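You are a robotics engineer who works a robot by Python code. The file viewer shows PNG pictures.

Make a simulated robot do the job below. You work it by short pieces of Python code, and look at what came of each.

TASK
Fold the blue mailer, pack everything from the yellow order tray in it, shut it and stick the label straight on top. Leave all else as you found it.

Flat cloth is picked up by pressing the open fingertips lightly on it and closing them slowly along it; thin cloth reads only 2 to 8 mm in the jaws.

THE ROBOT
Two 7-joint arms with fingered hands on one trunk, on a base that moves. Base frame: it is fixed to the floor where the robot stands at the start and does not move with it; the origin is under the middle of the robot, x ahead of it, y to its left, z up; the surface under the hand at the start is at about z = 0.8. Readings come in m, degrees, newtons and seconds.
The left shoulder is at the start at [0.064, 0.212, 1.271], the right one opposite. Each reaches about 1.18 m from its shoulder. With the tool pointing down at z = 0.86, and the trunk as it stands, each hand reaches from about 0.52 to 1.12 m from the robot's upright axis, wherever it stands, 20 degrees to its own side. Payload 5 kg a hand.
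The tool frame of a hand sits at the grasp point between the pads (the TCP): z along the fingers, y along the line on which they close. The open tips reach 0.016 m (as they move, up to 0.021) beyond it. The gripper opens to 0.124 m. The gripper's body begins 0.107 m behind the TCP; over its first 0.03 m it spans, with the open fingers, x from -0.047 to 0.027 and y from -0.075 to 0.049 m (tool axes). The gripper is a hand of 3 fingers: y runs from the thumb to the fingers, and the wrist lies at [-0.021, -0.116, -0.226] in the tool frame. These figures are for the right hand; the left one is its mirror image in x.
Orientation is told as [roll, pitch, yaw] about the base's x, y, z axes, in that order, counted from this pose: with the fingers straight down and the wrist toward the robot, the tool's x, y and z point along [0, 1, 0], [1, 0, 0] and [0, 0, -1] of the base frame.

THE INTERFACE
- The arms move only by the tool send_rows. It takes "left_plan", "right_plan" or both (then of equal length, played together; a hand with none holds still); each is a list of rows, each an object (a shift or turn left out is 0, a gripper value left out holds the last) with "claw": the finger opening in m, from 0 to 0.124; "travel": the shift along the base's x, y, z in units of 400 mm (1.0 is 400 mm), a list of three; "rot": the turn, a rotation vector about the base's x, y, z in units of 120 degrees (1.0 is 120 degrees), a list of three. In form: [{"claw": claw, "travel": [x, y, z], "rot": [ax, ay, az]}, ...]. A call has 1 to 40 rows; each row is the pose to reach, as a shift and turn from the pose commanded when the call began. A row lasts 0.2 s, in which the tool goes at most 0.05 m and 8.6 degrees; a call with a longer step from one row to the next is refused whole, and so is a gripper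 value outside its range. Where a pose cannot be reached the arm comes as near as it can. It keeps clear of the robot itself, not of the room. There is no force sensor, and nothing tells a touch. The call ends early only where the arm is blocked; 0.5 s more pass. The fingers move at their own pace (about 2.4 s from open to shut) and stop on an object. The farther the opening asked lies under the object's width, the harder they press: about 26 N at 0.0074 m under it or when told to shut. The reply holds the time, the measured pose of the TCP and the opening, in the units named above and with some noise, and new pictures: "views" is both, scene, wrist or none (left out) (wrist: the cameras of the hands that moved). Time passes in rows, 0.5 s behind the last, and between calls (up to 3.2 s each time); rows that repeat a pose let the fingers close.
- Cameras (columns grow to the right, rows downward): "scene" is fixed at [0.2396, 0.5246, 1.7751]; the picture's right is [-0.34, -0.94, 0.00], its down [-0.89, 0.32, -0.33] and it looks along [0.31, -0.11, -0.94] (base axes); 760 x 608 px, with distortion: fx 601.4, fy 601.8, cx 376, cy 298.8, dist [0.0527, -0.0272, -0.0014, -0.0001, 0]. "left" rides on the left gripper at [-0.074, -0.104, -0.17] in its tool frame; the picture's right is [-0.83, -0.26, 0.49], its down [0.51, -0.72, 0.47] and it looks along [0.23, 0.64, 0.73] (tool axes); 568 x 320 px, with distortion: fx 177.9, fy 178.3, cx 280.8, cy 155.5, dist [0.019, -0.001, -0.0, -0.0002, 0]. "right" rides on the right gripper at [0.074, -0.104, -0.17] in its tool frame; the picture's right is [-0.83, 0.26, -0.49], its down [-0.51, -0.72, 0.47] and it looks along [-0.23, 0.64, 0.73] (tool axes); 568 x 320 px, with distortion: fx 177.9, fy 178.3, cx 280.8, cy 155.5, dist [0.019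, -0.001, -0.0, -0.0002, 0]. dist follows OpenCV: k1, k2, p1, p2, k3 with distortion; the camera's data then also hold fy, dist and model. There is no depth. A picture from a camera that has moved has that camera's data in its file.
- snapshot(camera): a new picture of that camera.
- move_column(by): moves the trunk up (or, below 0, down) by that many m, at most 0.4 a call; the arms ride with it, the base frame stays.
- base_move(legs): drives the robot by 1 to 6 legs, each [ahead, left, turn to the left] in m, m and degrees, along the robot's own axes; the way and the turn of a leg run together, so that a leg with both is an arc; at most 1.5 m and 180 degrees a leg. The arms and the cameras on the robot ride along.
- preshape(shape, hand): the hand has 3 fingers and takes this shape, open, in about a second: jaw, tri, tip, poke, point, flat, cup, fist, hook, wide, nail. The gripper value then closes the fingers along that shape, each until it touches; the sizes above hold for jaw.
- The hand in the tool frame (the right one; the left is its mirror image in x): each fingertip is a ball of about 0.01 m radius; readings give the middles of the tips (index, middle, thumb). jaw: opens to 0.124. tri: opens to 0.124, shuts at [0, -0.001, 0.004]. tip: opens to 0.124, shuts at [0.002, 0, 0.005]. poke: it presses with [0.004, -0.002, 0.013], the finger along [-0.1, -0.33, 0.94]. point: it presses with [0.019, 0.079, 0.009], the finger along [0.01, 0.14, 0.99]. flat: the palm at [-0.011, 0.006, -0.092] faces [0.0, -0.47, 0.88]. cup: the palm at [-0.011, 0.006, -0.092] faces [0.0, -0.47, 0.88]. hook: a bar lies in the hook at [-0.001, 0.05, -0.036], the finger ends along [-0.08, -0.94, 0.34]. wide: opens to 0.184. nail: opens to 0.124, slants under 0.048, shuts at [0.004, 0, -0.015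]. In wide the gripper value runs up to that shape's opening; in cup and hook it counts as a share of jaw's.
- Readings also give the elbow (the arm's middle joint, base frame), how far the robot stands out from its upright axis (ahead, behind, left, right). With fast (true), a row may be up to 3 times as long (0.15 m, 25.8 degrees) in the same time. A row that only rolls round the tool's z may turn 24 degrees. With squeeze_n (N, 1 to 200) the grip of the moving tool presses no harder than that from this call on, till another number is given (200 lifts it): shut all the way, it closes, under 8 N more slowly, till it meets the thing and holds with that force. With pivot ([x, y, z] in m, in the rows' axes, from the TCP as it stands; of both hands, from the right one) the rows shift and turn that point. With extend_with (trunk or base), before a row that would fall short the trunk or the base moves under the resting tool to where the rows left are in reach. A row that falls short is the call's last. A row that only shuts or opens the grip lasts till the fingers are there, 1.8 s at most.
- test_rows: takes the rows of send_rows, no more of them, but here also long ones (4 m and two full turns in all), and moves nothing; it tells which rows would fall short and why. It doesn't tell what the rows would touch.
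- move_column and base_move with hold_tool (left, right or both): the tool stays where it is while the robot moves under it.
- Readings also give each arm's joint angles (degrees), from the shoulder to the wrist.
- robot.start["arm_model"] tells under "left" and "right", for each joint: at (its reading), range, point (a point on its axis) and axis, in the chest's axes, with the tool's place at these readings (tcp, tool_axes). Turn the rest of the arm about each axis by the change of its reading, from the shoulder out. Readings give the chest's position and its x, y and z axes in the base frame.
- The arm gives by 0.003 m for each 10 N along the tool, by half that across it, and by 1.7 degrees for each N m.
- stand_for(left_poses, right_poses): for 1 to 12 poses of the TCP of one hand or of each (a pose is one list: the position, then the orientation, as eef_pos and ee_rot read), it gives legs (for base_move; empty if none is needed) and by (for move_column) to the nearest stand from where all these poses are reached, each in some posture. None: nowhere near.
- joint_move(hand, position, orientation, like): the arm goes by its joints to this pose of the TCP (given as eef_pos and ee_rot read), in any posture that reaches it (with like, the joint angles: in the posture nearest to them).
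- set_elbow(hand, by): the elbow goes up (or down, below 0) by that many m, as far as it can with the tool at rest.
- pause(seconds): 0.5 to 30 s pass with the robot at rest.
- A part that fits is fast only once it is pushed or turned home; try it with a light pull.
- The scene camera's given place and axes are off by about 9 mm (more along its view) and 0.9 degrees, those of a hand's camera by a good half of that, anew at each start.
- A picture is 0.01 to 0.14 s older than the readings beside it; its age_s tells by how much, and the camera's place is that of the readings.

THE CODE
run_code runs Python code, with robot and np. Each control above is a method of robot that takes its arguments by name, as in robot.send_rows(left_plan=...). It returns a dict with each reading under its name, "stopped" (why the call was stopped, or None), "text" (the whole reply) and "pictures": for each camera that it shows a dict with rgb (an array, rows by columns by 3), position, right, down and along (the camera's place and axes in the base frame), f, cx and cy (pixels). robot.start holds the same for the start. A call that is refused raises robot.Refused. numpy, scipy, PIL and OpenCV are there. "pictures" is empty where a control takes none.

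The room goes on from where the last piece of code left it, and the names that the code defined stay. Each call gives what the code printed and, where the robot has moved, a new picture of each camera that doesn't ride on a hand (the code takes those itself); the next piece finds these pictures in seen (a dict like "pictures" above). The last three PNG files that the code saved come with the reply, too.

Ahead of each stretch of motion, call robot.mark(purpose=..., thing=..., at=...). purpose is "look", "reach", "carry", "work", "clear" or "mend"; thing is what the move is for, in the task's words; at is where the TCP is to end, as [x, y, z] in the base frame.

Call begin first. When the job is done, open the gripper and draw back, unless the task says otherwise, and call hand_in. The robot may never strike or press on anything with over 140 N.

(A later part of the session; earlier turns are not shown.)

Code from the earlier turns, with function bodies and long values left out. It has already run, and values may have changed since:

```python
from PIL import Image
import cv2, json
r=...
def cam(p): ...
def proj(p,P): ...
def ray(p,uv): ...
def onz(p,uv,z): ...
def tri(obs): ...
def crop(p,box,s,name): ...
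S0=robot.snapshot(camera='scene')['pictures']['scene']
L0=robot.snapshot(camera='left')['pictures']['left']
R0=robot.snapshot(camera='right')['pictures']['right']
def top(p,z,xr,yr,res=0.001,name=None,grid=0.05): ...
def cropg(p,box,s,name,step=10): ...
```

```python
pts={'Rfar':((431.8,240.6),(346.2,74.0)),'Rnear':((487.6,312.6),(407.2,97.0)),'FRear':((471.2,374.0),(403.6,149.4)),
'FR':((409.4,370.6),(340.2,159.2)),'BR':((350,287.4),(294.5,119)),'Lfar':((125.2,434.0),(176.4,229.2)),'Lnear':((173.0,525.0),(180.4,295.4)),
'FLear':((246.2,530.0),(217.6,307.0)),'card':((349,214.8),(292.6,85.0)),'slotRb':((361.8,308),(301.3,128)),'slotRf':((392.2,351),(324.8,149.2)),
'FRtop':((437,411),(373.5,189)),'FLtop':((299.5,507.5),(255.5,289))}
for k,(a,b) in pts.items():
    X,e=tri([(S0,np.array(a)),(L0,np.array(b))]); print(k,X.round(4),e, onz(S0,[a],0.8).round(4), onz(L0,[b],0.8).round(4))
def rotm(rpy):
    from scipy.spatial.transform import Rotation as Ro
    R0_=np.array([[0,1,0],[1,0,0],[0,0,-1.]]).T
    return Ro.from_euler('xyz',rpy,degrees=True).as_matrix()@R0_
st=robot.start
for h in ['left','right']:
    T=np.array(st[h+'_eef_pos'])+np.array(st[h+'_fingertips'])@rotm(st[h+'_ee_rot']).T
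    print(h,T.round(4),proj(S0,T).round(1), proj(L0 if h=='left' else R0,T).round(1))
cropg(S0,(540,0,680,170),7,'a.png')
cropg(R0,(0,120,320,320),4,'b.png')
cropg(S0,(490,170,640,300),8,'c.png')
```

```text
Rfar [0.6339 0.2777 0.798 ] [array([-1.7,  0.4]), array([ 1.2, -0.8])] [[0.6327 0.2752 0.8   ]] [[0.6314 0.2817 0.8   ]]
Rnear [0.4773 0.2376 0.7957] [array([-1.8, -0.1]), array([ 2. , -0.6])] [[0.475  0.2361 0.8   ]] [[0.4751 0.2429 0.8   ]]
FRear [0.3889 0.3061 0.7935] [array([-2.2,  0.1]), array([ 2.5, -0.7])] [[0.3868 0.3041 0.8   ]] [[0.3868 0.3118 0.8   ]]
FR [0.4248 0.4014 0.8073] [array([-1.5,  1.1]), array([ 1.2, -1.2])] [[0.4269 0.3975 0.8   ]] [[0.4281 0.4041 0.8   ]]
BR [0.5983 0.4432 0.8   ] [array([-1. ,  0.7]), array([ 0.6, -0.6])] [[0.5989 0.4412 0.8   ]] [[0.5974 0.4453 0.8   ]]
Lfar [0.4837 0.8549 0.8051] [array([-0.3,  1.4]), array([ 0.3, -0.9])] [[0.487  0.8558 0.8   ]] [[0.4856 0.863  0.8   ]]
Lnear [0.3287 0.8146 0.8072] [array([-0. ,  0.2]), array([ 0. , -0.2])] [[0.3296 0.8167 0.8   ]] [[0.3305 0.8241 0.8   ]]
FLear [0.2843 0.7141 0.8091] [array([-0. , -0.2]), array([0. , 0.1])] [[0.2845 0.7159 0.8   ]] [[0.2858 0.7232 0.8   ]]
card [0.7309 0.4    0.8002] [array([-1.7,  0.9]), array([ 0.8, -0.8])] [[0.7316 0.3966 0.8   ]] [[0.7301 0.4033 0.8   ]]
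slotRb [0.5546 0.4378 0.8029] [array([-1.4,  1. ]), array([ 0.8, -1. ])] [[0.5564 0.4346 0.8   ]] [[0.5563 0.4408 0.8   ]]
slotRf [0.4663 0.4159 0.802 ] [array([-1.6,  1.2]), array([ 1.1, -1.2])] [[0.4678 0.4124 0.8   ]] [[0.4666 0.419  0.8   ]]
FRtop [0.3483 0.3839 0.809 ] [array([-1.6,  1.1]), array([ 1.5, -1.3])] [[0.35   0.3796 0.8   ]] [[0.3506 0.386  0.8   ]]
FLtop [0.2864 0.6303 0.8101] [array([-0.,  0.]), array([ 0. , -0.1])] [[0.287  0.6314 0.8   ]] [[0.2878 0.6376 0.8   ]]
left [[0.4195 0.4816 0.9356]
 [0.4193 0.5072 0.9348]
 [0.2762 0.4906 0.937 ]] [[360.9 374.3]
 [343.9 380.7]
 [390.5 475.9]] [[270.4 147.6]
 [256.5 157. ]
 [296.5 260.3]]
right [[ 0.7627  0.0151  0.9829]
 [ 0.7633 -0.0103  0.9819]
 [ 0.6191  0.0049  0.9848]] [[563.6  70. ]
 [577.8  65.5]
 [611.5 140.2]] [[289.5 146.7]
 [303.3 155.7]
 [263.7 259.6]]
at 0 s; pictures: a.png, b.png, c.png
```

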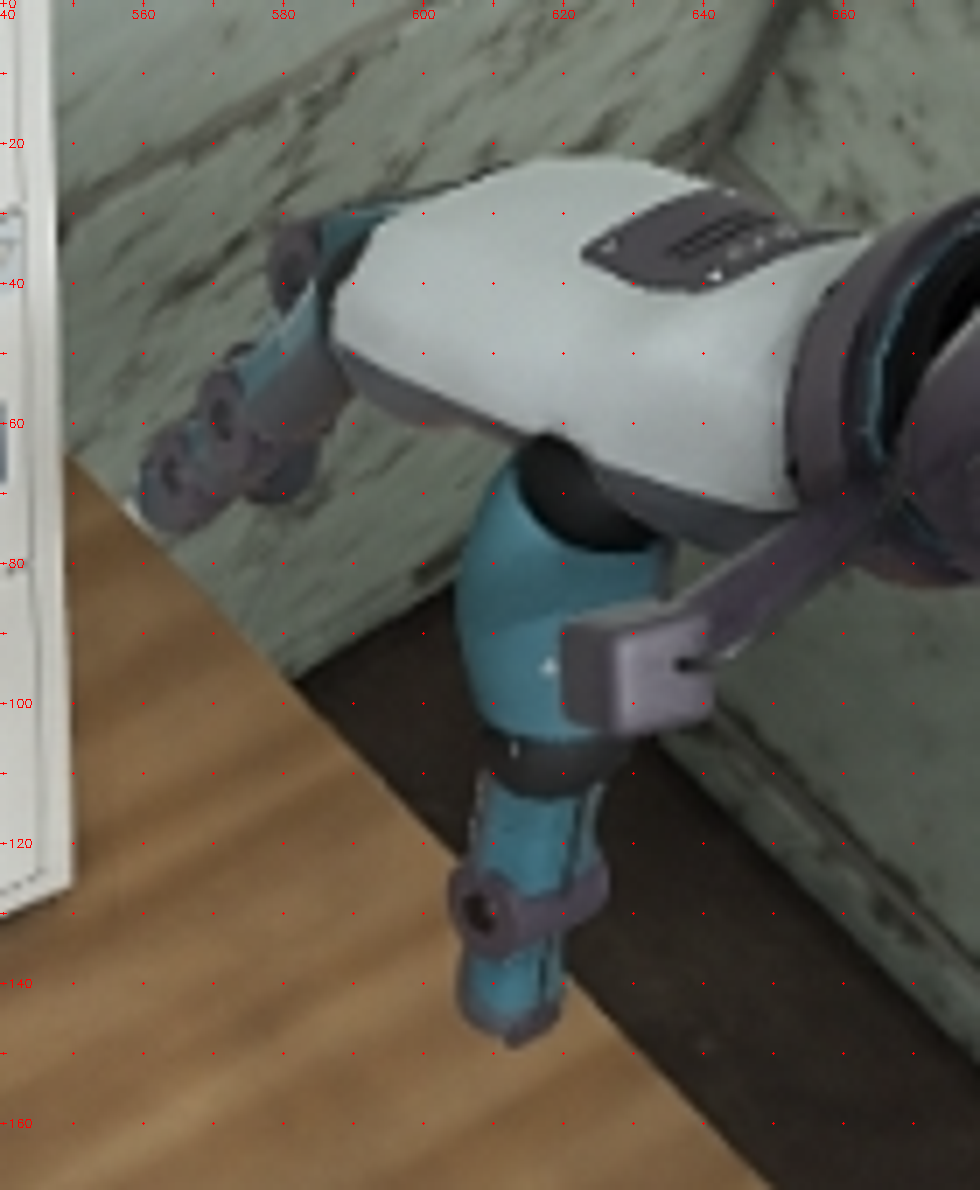

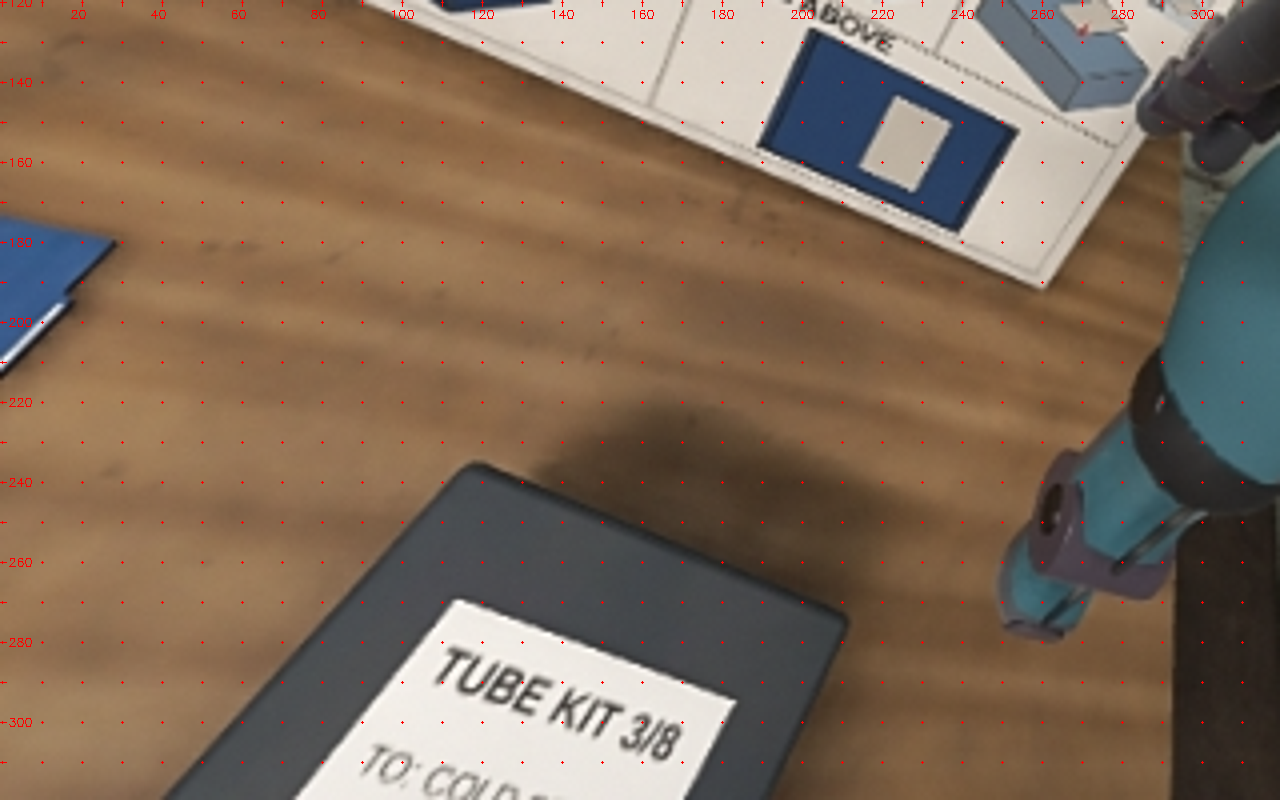

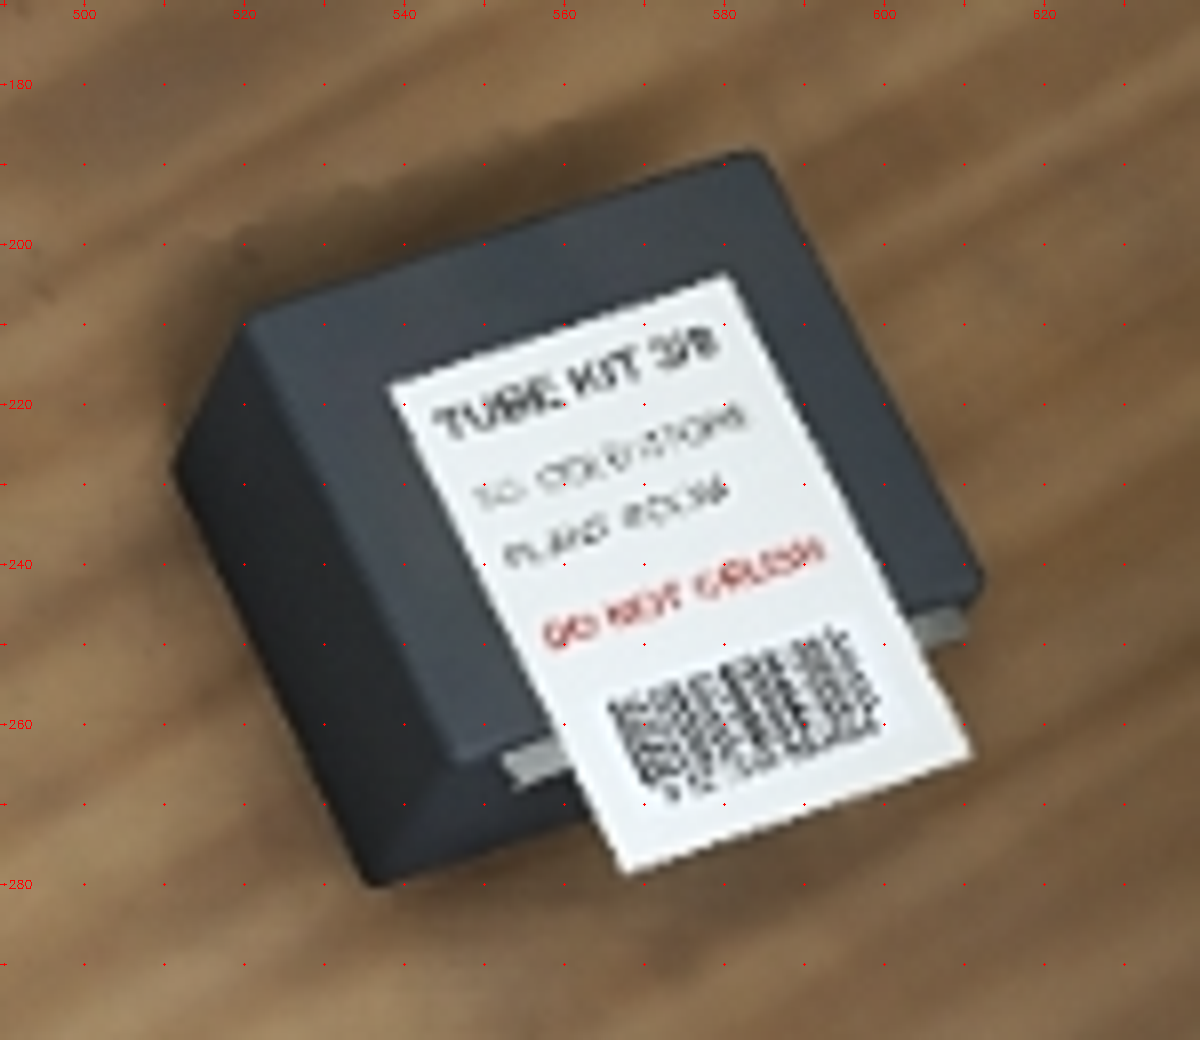

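```python
from scipy.spatial.transform import Rotation as Ro, Slerp
from scipy.optimize import least_squares
TH=np.radians(14.2); BC=np.array([0.4805,0.5477,0.8])
def Rz(a): return Ro.from_euler('z',a).as_matrix()
def topbox(p,z,ur,vr,res=0.0005,name=None,grid=0.02,c=None,th=None):
    c=BC if c is None else c; th=TH if th is None else th
    us=np.arange(ur[1],ur[0],-res); vs=np.arange(vr[1],vr[0],-res)
    U,V=np.meshgrid(us,vs,indexing='ij')
    P=np.c_[U.ravel(),V.ravel(),np.zeros(U.size)]@Rz(th).T+np.array([c[0],c[1],z])
    uv=proj(p,P).astype(np.float32)
    bad=((P-p['position'])@p['along'])<0.02; uv[bad]=-10
    im=cv2.remap(p['rgb'],uv[:,0].reshape(U.shape),uv[:,1].reshape(U.shape),cv2.INTER_CUBIC)
    if grid:
        for i in range(int(np.ceil(ur[0]/grid)),int(ur[1]/grid)+1):
            r=int(round((ur[1]-i*grid)/res)); cv2.putText(im,f'{i*grid:.2f}',(2,r+4),0,0.35,(255,0,0),1)
            for j in range(int(np.ceil(vr[0]/grid)),int(vr[1]/grid)+1):
                cc=int(round((vr[1]-j*grid)/res)); cv2.circle(im,(cc,r),1,(255,0,0),-1)
        for j in range(int(np.ceil(vr[0]/grid)),int(vr[1]/grid)+1):
            cc=int(round((vr[1]-j*grid)/res)); cv2.putText(im,f'{j*grid:.2f}',(cc-14,12),0,0.35,(255,0,0),1)
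    if name: Image.fromarray(im).save(name)
    return im
topbox(S0,0.802,(-0.24,0.46),(-0.36,0.36),0.0005,'a.png');
AM=robot.start['arm_model']
def fk(h,q,chestp,chestR):
    m=AM[h]; R=np.eye(3); t=np.zeros(3); pts=[]
    for i in range(7):
        a=np.array(m['axis'][i]); a=a/np.linalg.norm(a); p=np.array(m['point'][i])
        pts.append(R@p+t)
        Ri=Ro.from_rotvec(a*np.radians(q[i]-m['at'][i])).as_matrix()
        t=R@(p-Ri@p)+t; R=R@Ri
    tcp=R@np.array(m['tcp'])+t; TR=R@np.array(m['tool_axes']).T
    return chestR@tcp+chestp, chestR@TR, np.array(pts)@chestR.T+chestp
cR=np.array(st['chest axes']).T; cp=np.array(st['chest position'])
for h in ['left','right']:
    a,b,c=fk(h,st[h+'_joint angles'],cp,cR); print(a.round(3),b.round(2),c.round(3))
```

```text
[0.348 0.49  0.94 ] [[ 0.  1.  0.]
 [ 1. -0.  0.]
 [ 0.  0. -1.]] [[ 0.064  0.127  1.271]
 [ 0.064  0.211  1.271]
 [-0.018  0.301  1.195]
 [-0.183  0.532  1.014]
 [-0.043  0.547  1.053]
 [ 0.233  0.511  1.166]
 [ 0.266  0.511  1.122]]
[0.691 0.006 0.987] [[-0.  1. -0.]
 [ 1.  0.  0.]
 [ 0. -0. -1.]] [[ 0.064 -0.128  1.271]
 [ 0.064 -0.212  1.271]
 [ 0.146 -0.228  1.154]
 [ 0.364 -0.246  0.898]
 [ 0.452 -0.169  0.985]
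 [ 0.575 -0.016  1.213]
 [ 0.608 -0.016  1.169]]
at 0 s; pictures: a.png
```

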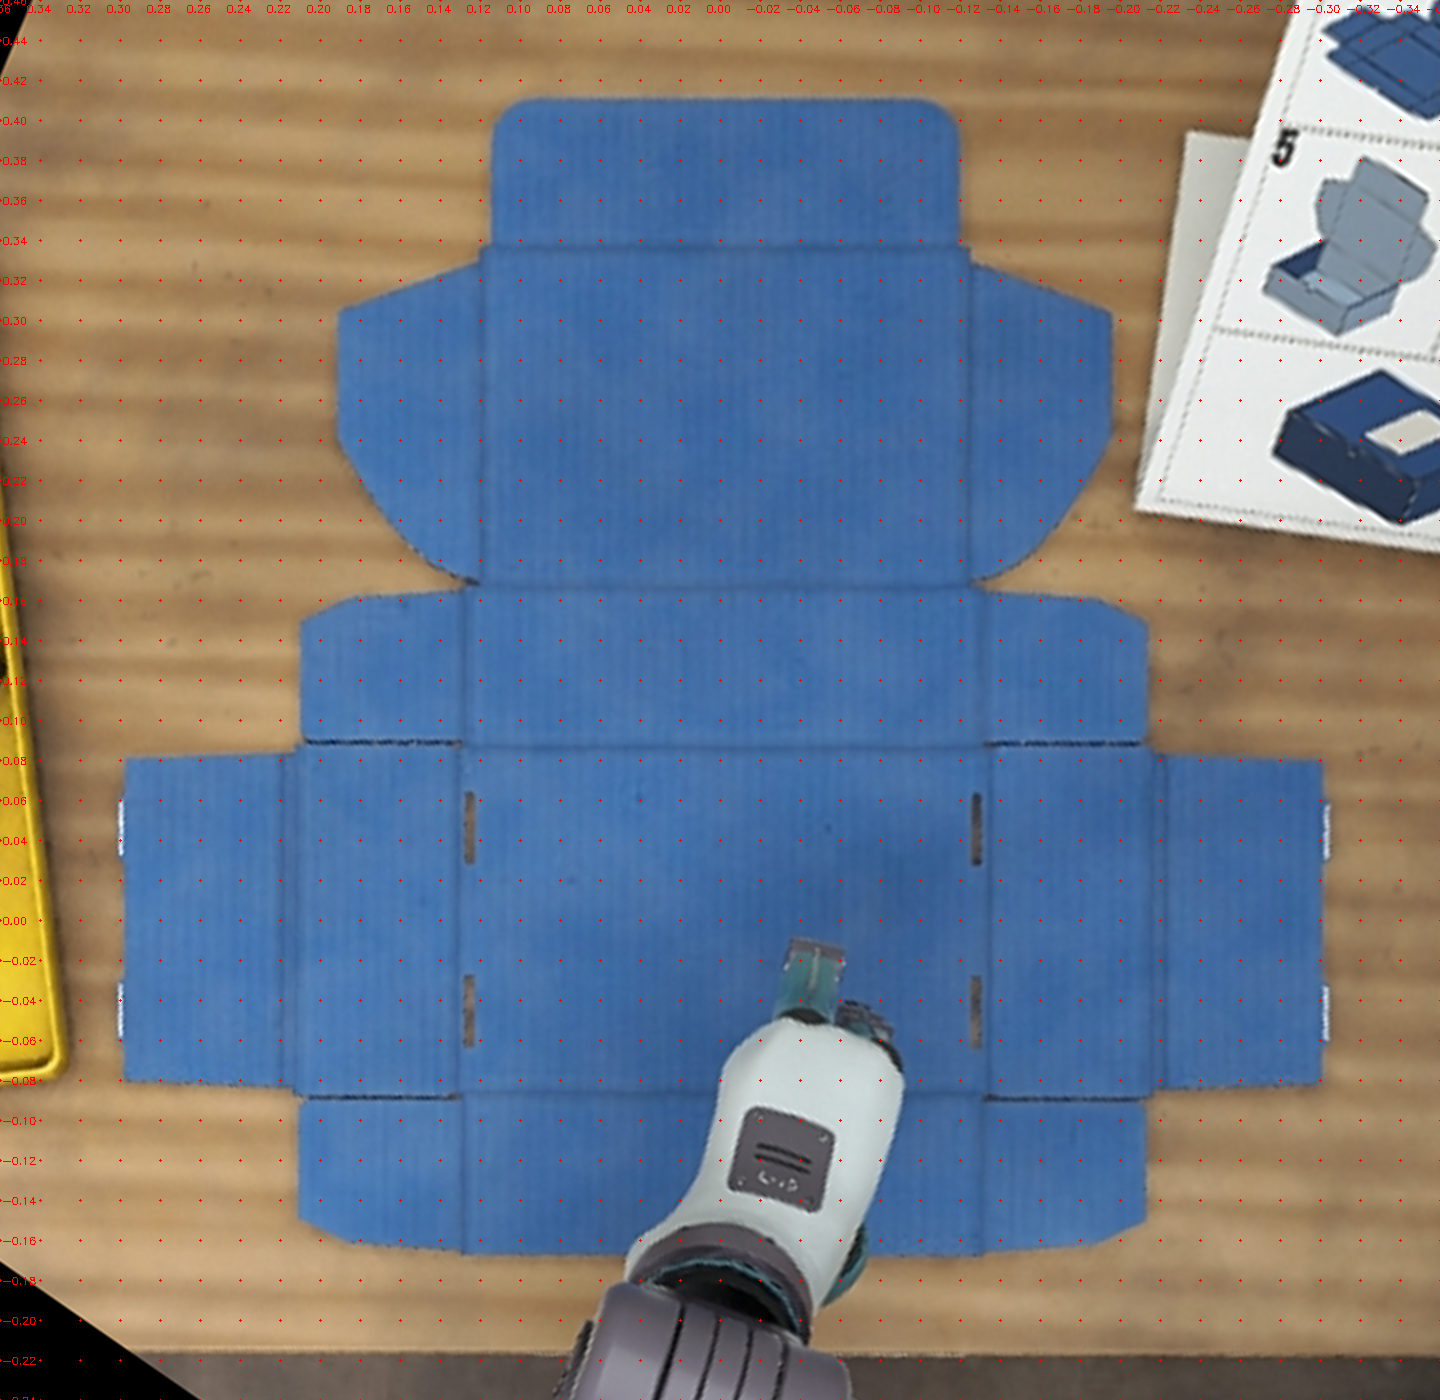

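```python
import time
RD=np.array([[0,1,0],[1,0,0],[0,0,-1.]]).T
def E(seq,ang): return Ro.from_euler(seq,ang,degrees=True).as_matrix()
_ax={h:np.array([np.array(a)/np.linalg.norm(a) for a in AM[h]['axis']]) for h in AM}
_pt={h:np.array(AM[h]['point']) for h in AM}
def _rv(a,t):
    K=np.array([[0,-a[2],a[1]],[a[2],0,-a[0]],[-a[1],a[0],0]]); return np.eye(3)+np.sin(t)*K+(1-np.cos(t))*K@K
def fk(h,q,chestp,chestR):
    m=AM[h]; R=np.eye(3); t=np.zeros(3); pts=[]
    for i in range(7):
        p=_pt[h][i]; pts.append(R@p+t)
        Ri=_rv(_ax[h][i],np.radians(q[i]-m['at'][i]))
        t=R@(p-Ri@p)+t; R=R@Ri
    return chestR@(R@np.array(m['tcp'])+t)+chestp, chestR@R@np.array(m['tool_axes']).T, np.array(pts)@chestR.T+chestp
def ik(h,P,R,cp,cR,q0=None,margin=6):
    rg=np.array(AM[h]['range']); lo=rg[:,0]+1; hi=rg[:,1]-1; mid=(lo+hi)/2
    q0=np.clip(np.array(AM[h]['at'] if q0 is None else q0,float),lo+.1,hi-.1)
    def f(q):
        a,b,_=fk(h,q,cp,cR)
        return np.r_[(a-P)*100,Ro.from_matrix(b@R.T).as_rotvec()*20,0.15*((q-mid)/(hi-lo)*2)**3]
    s=least_squares(f,q0,bounds=(lo,hi)); a,b,pts=fk(h,s.x,cp,cR)
    return s.x,np.linalg.norm(a-P),np.degrees(Ro.from_matrix(b@R.T).magnitude()),pts[3]
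def ori(yaw=0,fwd=0,roll=0):
    # roll about tool z, lean the fingers forward (fwd), then yaw; box axes
    return E('z',yaw)@E('y',-fwd)@RD@E('z',roll)
for D in [0.6,0.68,0.76]:
    print('D',D)
    for nm,h,p,R in [('Rhold','right',(0,-0.05,0.017),ori(90)),('Rhold45','right',(0,-0.05,0.017),ori(60,15)),('Lhold','left',(0,0.05,0.017),ori(-90)),
        ('Lfront','left',(-0.15,0.05,-0.02),ori(0,85)),('Lfront2','left',(-0.15,0.05,-0.02),ori(0,85,90)),('Lfront3','left',(-0.15,0.05,-0.02),ori(0,85,-90)),('Lside','left',(-0.07,0.28,-0.02),ori(0,70)),('Lback','left',(0.3,0.18,0.02),ori(-90,40)),('Llid','left',(0.4,0.0,0.02),ori(0,-10)),('Lback2','left',(0.12,0.08,0.06),ori(-100,65))]:
        q,e,er,el=ik(h,np.array(p)+[D,0,0.8],R,cp,cR)
        print(nm,q.round(0),round(e,3),round(er,1),el.round(2))
```

```text
D 0.6
Rhold [ 75.  44. -68. 107.  84. -61. -38.] 0.0 0.0 [ 0.36 -0.52  1.05]
Rhold45 [ 55.  48. -52. 118.  59. -43.  -8.] 0.0 0.0 [ 0.25 -0.55  0.99]
Lhold [ 75.  44. -68. 107.  84. -61. -38.] 0.0 0.0 [0.36 0.52 1.05]
Lfront [  2.  20. -39. 104.  41.  63. -48.] 0.0 0.0 [-0.09  0.36  0.84]
Lfront2 [ -6.  29. -27. 126. -39.  -0. -40.] 0.0 0.0 [-0.12  0.43  0.89]
Lfront3 [ -0.   4. -41. 110.  81.  77.  -3.] 0.0 0.0 [-0.11  0.22  0.82]
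Lside [ -4.  35. -16. 112.  61.  43. -40.] 0.0 0.0 [-0.1   0.48  0.91]
Lback [  88.   14.  -19.    9.   98.  -93. -110.] 0.01 3.6 [0.5  0.31 1.09]
Llid [ 96.   2. -73.  31.  53. -59.  32.] 0.0 0.0 [0.52 0.19 1.13]
Lback2 [ 58.  19. -20.  57. 128. -95. -92.] 0.0 0.0 [0.35 0.35 0.91]
D 0.68
Rhold [ 79.  38. -67.  94.  88. -63. -46.] 0.0 0.0 [ 0.39 -0.48  1.05]
Rhold45 [ 60.  43. -52. 106.  67. -45. -17.] 0.0 0.0 [ 0.3  -0.52  0.99]
Lhold [ 79.  39. -67.  94.  88. -63. -46.] 0.0 0.0 [0.39 0.48 1.05]
Lfront [ 10.  20. -40. 100.  47.  61. -49.] 0.0 0.0 [-0.02  0.35  0.82]
Lfront2 [  8.  33. -33. 121. -48.  -6. -23.] 0.0 0.0 [-0.03  0.45  0.87]
Lfront3 [  9.   4. -40. 106.  87.  77.  -6.] 0.0 0.0 [-0.04  0.22  0.8 ]
Lside [  5.  32. -16. 107.  62.  37. -40.] 0.0 0.0 [-0.04  0.45  0.87]
Lback [  90.   14.  -34.    9.  112.  -81. -111.] 0.038 13.7 [0.5  0.31 1.11]
Llid [ 97.  -9. -36.   9.  22. -46.  19.] 0.029 8.2 [0.52 0.12 1.16]
Lback2 [  74.   12.  -19.   27.  121. -105. -102.] 0.0 0.0 [0.45 0.3  0.99]
D 0.76
Rhold [ 82.  32. -66.  79.  92. -67. -54.] 0.0 0.0 [ 0.43 -0.44  1.06]
Rhold45 [ 65.  37. -51.  94.  73. -47. -26.] 0.0 0.0 [ 0.34 -0.48  0.98]
Lhold [ 82.  32. -66.  79.  92. -67. -54.] 0.0 0.0 [0.43 0.44 1.06]
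Lfront [ 19.  19. -41.  94.  52.  59. -49.] 0.0 0.0 [0.05 0.35 0.81]
Lfront2 [ 20.  34. -37. 115. -42.  -7. -21.] 0.0 0.0 [0.06 0.46 0.86]
Lfront3 [ 18.   3. -39. 100.  93.  76.  -7.] 0.0 0.0 [0.04 0.21 0.79]
Lside [ 15.  30. -18. 100.  63.  33. -40.] 0.0 0.0 [0.03 0.44 0.85]
Lback [  91.   12.  -28.    9.  106.  -71. -111.] 0.068 23.7 [0.51 0.3  1.11]
Llid [ 96.  -8. -27.   9.  13. -36.  20.] 0.075 17.8 [0.52 0.13 1.15]
Lback2 [  85.    8.  -12.    9.  110. -101. -110.] 0.024 8.5 [0.49 0.27 1.07]
at 0 s; pictures: none, as the robot has not moved
```

```python
robot.mark(purpose='reach',thing='blue mailer',at=[0.451,0.546,0.987])
r=robot.base_move(legs=[[-0.17,0.396,13.9]])
print(r['text'])
def snap(c): return robot.snapshot(camera=c)['pictures'][c]
def save(p,name,s=2):
    im=Image.fromarray(p['rgb']); im.resize((int(im.width*s),int(im.height*s)),Image.LANCZOS).save(name)
S1=snap('scene');L1=snap('left');R1=snap('right'); st1=r
save(L1,'a.png',2.5);save(R1,'b.png',2.5)
```

```text
t: 4.0
left_eef_pos: [0.0086, 0.9144, 0.9408]
left_ee_rot: [0.0, -0.1, 13.8]
left_gripper_width: 0.1237
left_shape: jaw
left_fingertips: [[-0.009, 0.0715, 0.0038], [0.0166, 0.0713, 0.0046], [-0.0002, -0.0718, 0.0024]]
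left_joint angles: [-22.9, 38.5, 54.4, 143.3, 60.9, -75.3, 7.0]
left_elbow: [-0.5179, 0.8281, 1.0145]
right_eef_pos: [0.4552, 0.5234, 0.9867]
right_ee_rot: [0.0, 0.0, 13.7]
right_gripper_width: 0.1238
right_shape: jaw
right_fingertips: [[0.0095, 0.0714, 0.0039], [-0.0159, 0.072, 0.0049], [-0.0007, -0.0722, 0.0018]]
right_joint angles: [59.5, 6.3, -31.2, 115.9, 4.8, -110.9, 33.2]
right_elbow: [0.1981, 0.2041, 0.8981]
trunk travel left (down, up): [-0.463, 0.101]
robot x, y, heading: [-0.2115, 0.3555, 13.6]
stands out: [0.787, 0.269, 0.624, 0.329]
chest position: [-0.1696, 0.365, 1.2782]
chest axes: [[0.8845, 0.2167, -0.4132], [-0.2377, 0.9713, 0.0006], [0.4015, 0.0977, 0.9107]]
at 4 s; pictures: scene, a.png, b.png
```

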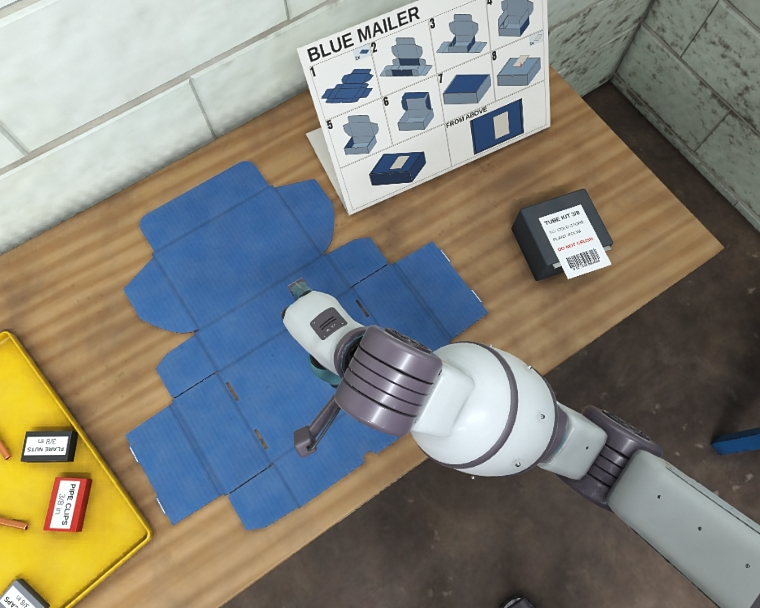

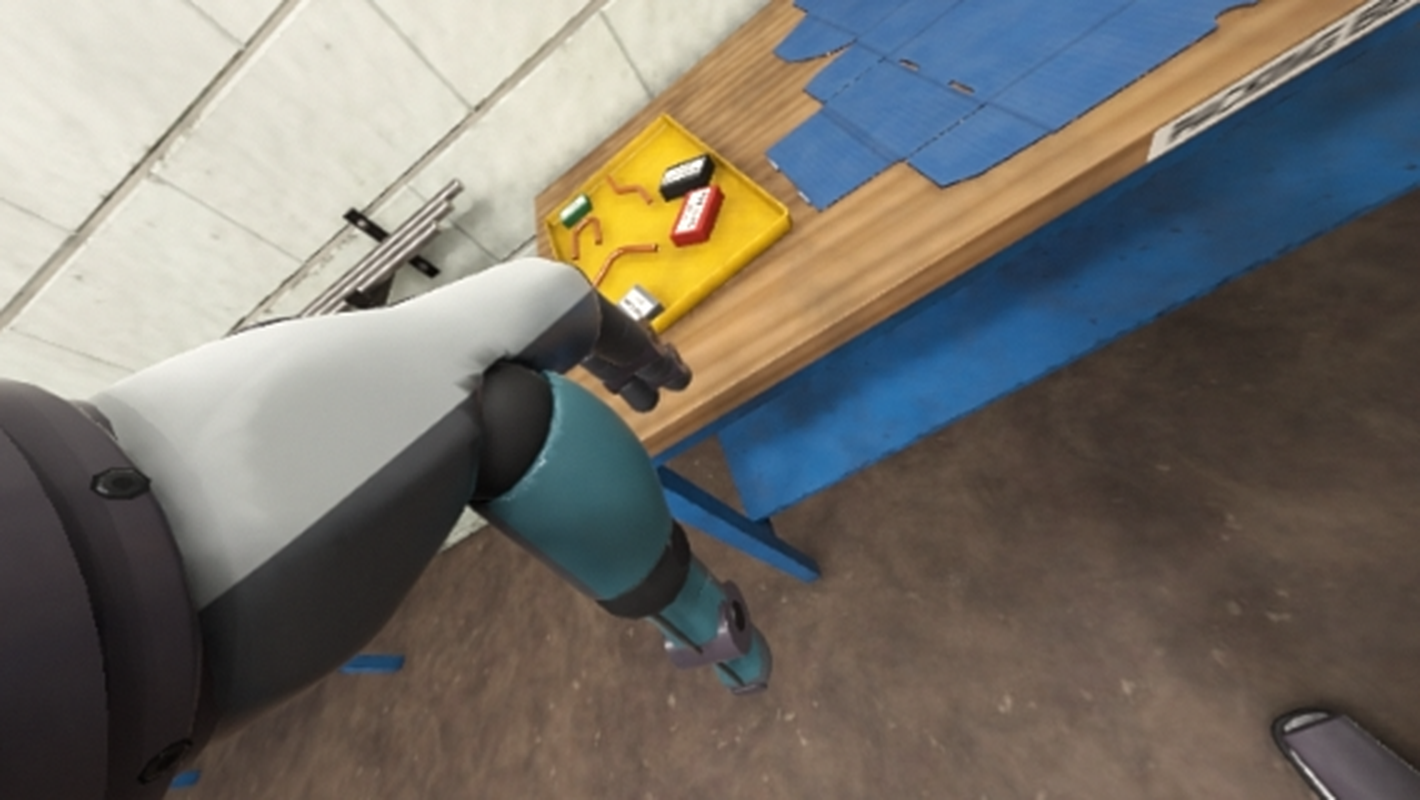

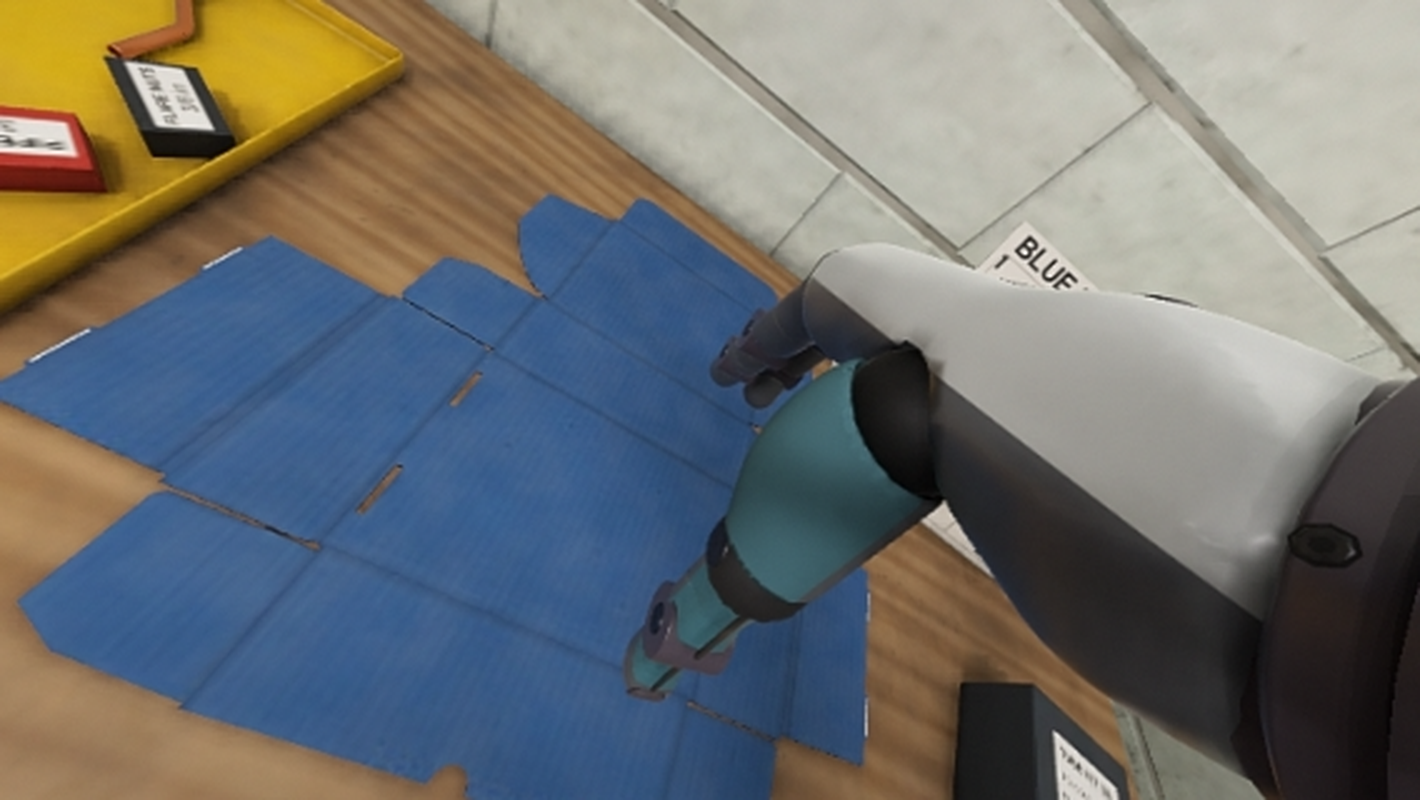

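```python
cropg(R1,(0,60,360,320),4,'a.png')
cropg(L1,(200,0,520,140),5,'b.png')
cropg(R0,(0,0,140,240),5,'c.png')
```

```text
at 4 s; pictures: a.png, b.png, c.png
```

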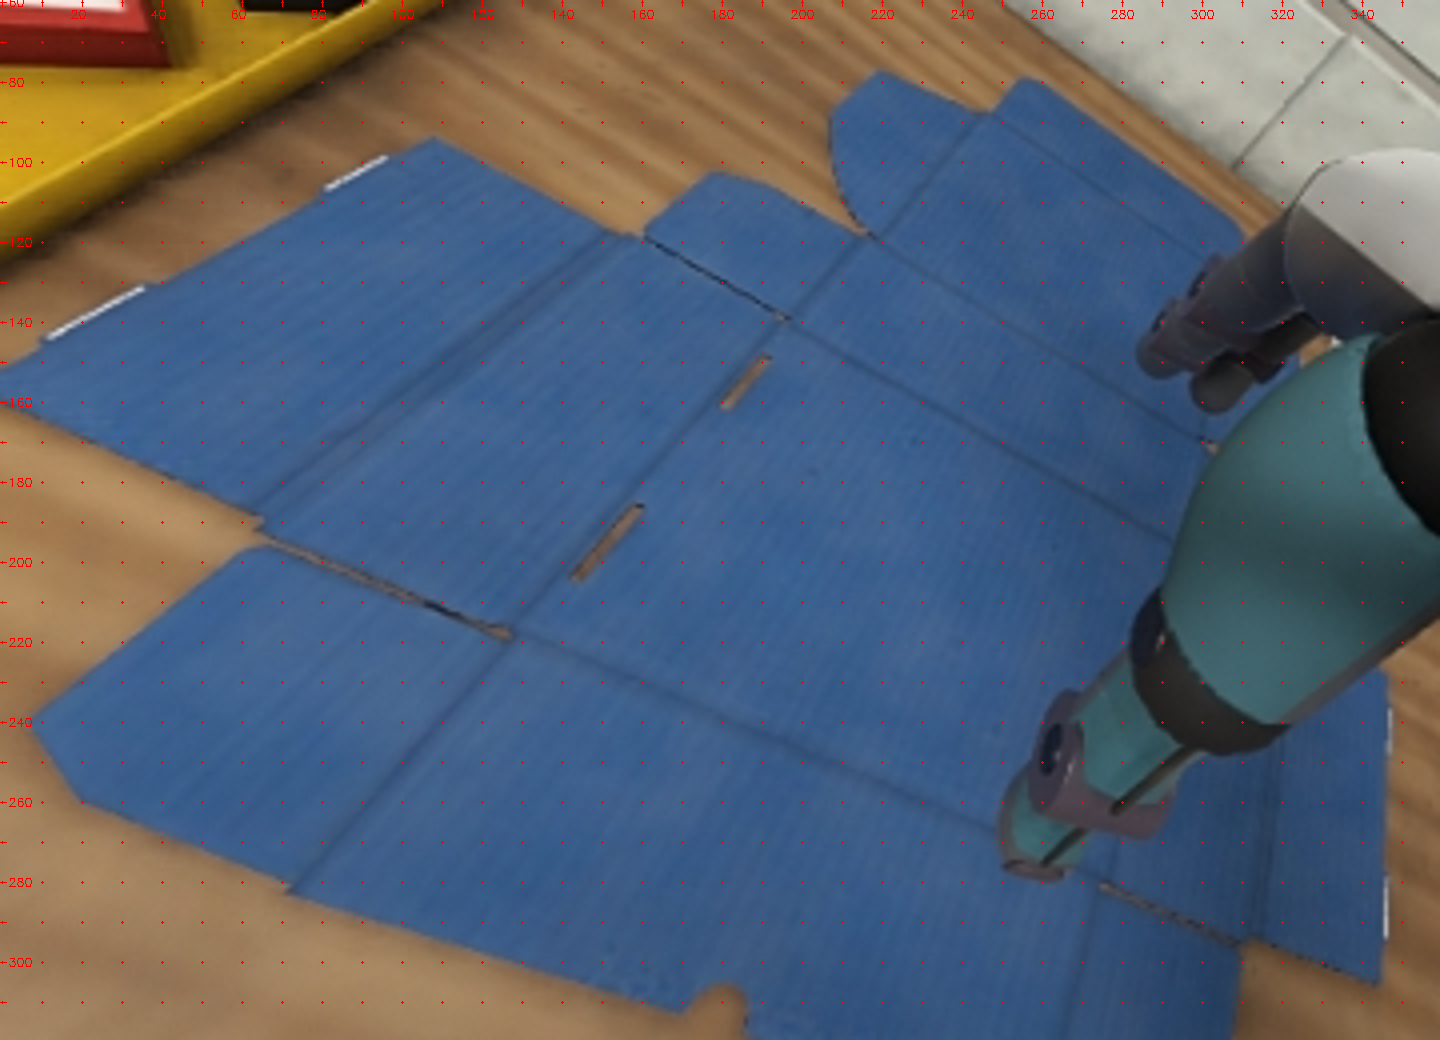

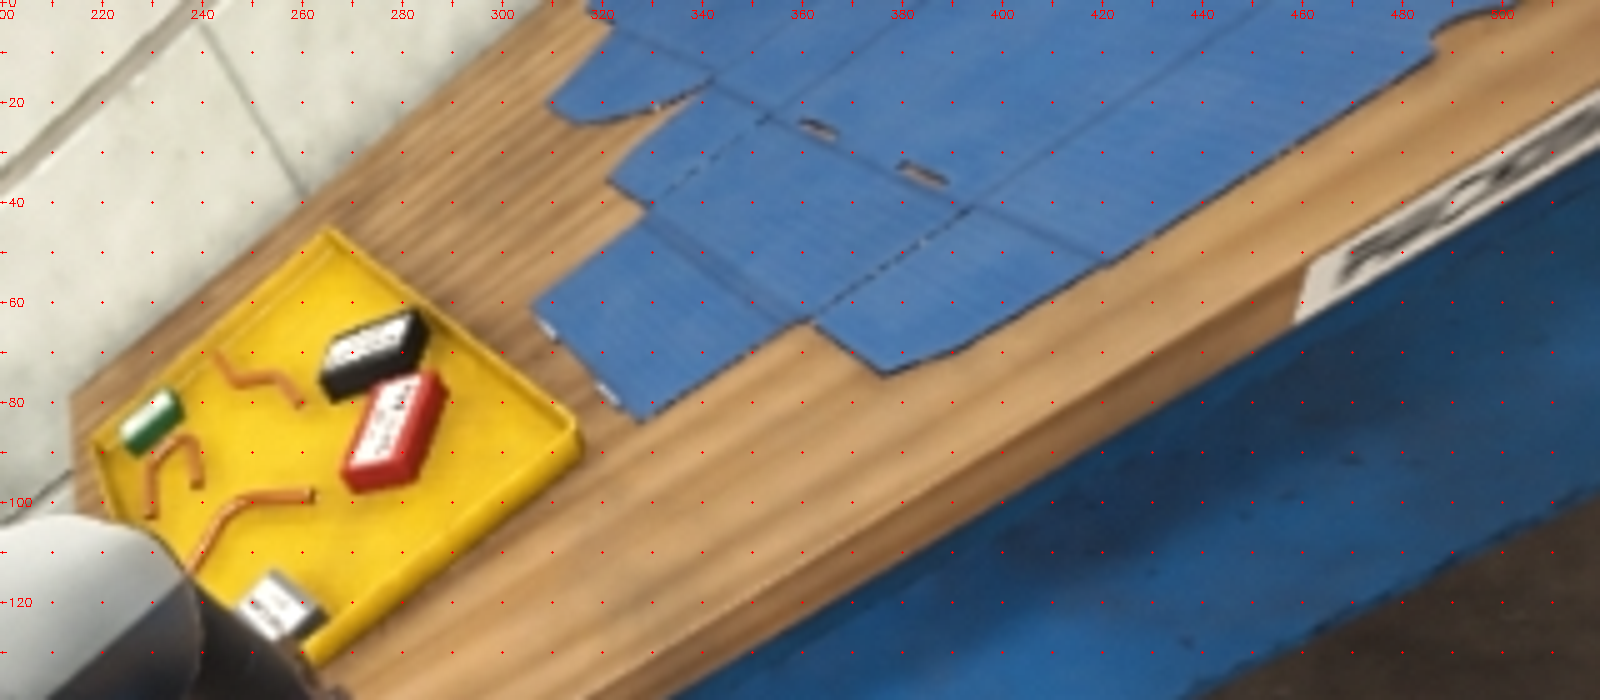

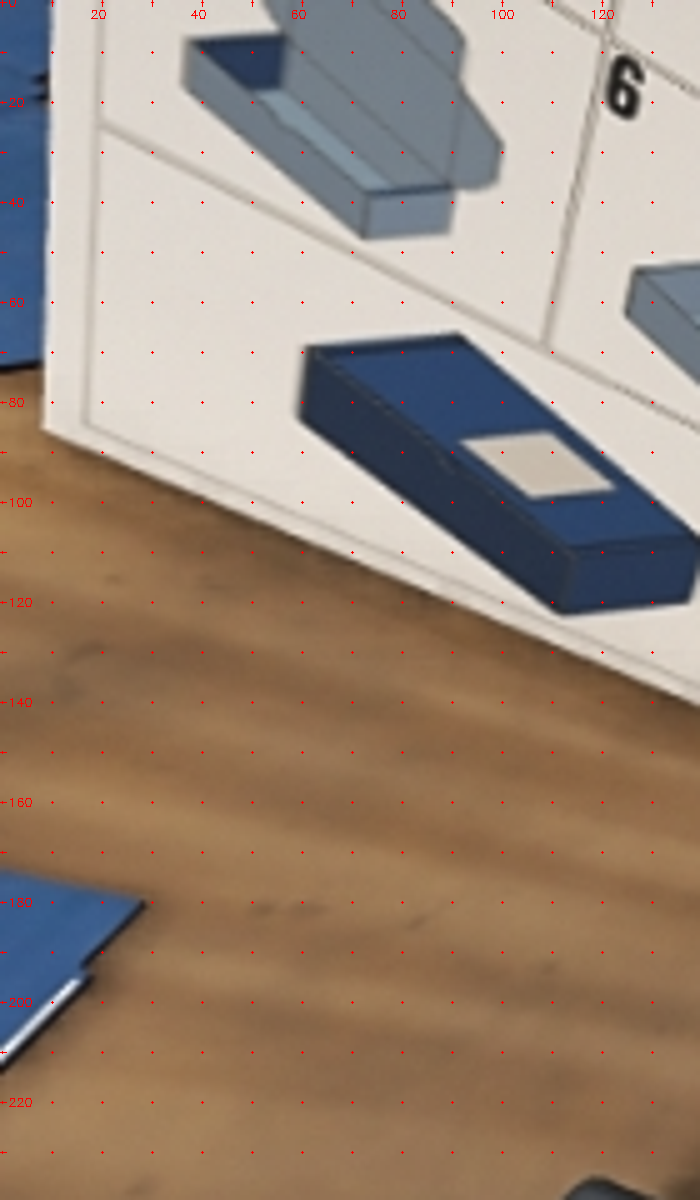

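```python
def px(x,y,box,s): return (box[0]+x/s-0.5,box[1]+y/s-0.5)
a_=lambda x,y:px(x,y,(0,60),4); b_=lambda x,y:px(x,y,(200,0),5); c_=lambda x,y:px(x,y,(0,0),5)
sa=lambda x,y:px(x,y,(300,200),5); sb=lambda x,y:px(x,y,(110,310),5); la=lambda x,y:px(x,y,(160,60),5)
V={'S0':('scene',S0),'L0':('left',L0),'L1':('left',L1),'R0':('right',R0),'R1':('right',R1)}
OB={
'Rfar':{'S0':sa(661,205),'L0':la(933,72),'R0':c_(143,900),'R1':a_(1388,678)},
'Rnear':{'S0':sa(940,565),'L0':la(1238,187),'R1':a_(1381,983)},
'FRear':{'S0':sa(858,872),'L0':la(1220,449)},
'FR':{'S0':sa(548,855),'L0':la(902,497),'R1':a_(1101,885)},
'Lfar':{'S0':sb(77,622),'L0':la(83,848),'L1':b_(530,306),'R1':a_(434,138)},
'Lnear':{'S0':sb(316,1076),'L0':la(103,1178),'L1':b_(641,421)},
'FLear':{'S0':sb(682,1102),'L0':la(289,1237),'L1':b_(883,374),'R1':a_(30,722)},
'FL':{'S0':sb(813,767),'L1':b_(971,207),'R1':a_(513,637)},
'BL':{'S0':sb(538,309),'R1':a_(790,319)},
'BLear':{'S0':sb(228,293),'L1':b_(606,180),'R1':a_(714,170)},
'FLtop':{'S0':sb(950,989),'L0':la(480,1147),'L1':b_(1108,265),'R1':a_(286,890)},
'card':{'S0':sa(247,76),'L0':la(665,127),'R0':c_(42,430)},
'card2':{'S0':px(73,886,(540,0),7),'R0':px(1045,290,(0,120),4)},
'slotRb':{'S0':sa(312,542),'L0':la(709,342)},
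'slotRf':{'S0':sa(464,757),'L0':la(827,448)},
'slotLb':{'S0':sb(611,407),'L1':b_(818,129),'R1':a_(746,382)},
'slotLf':{'S0':sb(754,646),'L1':b_(922,173),'R1':a_(607,543)},
}
free={'lab1':{'S0':px(387,384,(490,170),8),'R0':px(455,598,(0,120),4)},'lab2':{'S0':px(728,272,(490,170),8),'R0':px(738,701,(0,120),4)}}
tipsW={h:np.array(st[h+'_eef_pos'])+np.array(st[h+'_fingertips'])@rotm(st[h+'_ee_rot']).T for h in ['left','right']}
KN=[('S0',tipsW['right'][0],(565.2,70.0)),('S0',tipsW['right'][1],(579.3,65.8)),('S0',tipsW['right'][2],(612.3,141)),
    ('L0',tipsW['left'][0],(270.0,149.3)),('L0',tipsW['left'][1],(256.6,157.8)),('R0',tipsW['right'][0],(289.5,147.6)),('R0',tipsW['right'][1],(303.3,156.0))]
def corr(p,x):
    C,R,K,D=cam(p); q=dict(p); R2=R@Ro.from_rotvec(x[3:]).as_matrix()
    q['position']=C+R@x[:3]; q['right'],q['down'],q['along']=R2.T; return q
names=list(OB); fn=list(free)
def res(x):
    cc={'scene':x[0:6],'left':x[6:12],'right':x[12:18]}; z=x[18]
    P={k:corr(p,cc[c]) for k,(c,p) in V.items()}; o=[]
    for i,n in enumerate(names):
        X=np.r_[x[19+2*i:21+2*i],z]
        for k,uv in OB[n].items(): o+=list((proj(P[k],X)[0]-uv)/0.4)
    b=19+2*len(names)
    for i,n in enumerate(fn):
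        for k,uv in free[n].items(): o+=list((proj(P[k],x[b+3*i:b+3*i+3])[0]-uv)/0.4)
    for k,X,uv in KN: o+=list((proj(P[k],X)[0]-uv)/0.8)
    o+=list(x[0:3]/0.006)+list(x[3:6]/0.009)+list(x[6:9]/0.003)+list(x[9:12]/0.005)+list(x[12:15]/0.003)+list(x[15:18]/0.005)
    return np.array(o)
x0=np.r_[np.zeros(18),0.8,np.concatenate([onz(S0,[OB[n]['S0']],0.8)[0,:2] for n in names]),np.concatenate([onz(S0,[free[n]['S0']],0.87)[0] for n in fn])]
s=least_squares(res,x0,loss='soft_l1'); x=s.x
cov=np.linalg.inv(s.jac.T@s.jac)
print(np.sqrt(np.mean(s.fun**2)), x[:18].round(4).reshape(3,6), x[18], np.sqrt(cov[18,18]))
CC={'scene':x[0:6],'left':x[6:12],'right':x[12:18]}
PP={n:np.r_[x[19+2*i:21+2*i],x[18]] for i,n in enumerate(names)}
for n in names: print(n,PP[n].round(4),((PP[n]-BC)@Rz(TH)).round(4))
print(x[19+2*len(names):].round(4))
```

```text
0.773612345668109 [[-0.006  -0.0029 -0.0031 -0.0029  0.0027  0.0022]
 [-0.0009 -0.0001 -0.0035  0.0061  0.0062  0.0018]
 [ 0.     -0.0006  0.0044  0.0023  0.0003 -0.0087]] 0.8017519746682022 0.0015816513901213665
Rfar [0.6331 0.2773 0.8018] [ 0.0816 -0.2995  0.0018]
Rnear [0.4755 0.2388 0.8018] [-0.0806 -0.2983  0.0018]
FRear [0.3865 0.308  0.8018] [-0.1499 -0.2093  0.0018]
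FR [0.4275 0.4015 0.8018] [-0.0873 -0.1288  0.0018]
Lfar [0.4885 0.8601 0.8018] [0.0844 0.3009 0.0018]
Lnear [0.332  0.8218 0.8018] [-0.0767  0.3021  0.0018]
FLear [0.2865 0.7207 0.8018] [-0.1456  0.2153  0.0018]
FL [0.3651 0.6561 0.8018] [-0.0852  0.1334  0.0018]
BL [0.5366 0.6983 0.8018] [0.0914 0.1322 0.0018]
BLear [0.5765 0.7918 0.8018] [0.1529 0.2131 0.0018]
FLtop [0.2882 0.6364 0.8018] [-0.1647  0.1332  0.0018]
card [0.7316 0.4004 0.8018] [ 0.2073 -0.2044  0.0018]
card2 [ 0.7758 -0.0203  0.8018] [ 0.147  -0.6231  0.0018]
slotRb [0.5571 0.4375 0.8018] [ 0.0472 -0.1257  0.0018]
slotRf [0.4678 0.4156 0.8018] [-0.0447 -0.1249  0.0018]
slotLb [0.4962 0.6846 0.8018] [0.0488 0.1289 0.0018]
slotLf [0.4069 0.6628 0.8018] [-0.0432  0.1296  0.0018]
[0.5805 0.1167 0.8769 0.5793 0.0397 0.8773]
at 4 s; pictures: none, as the robot has not moved
```

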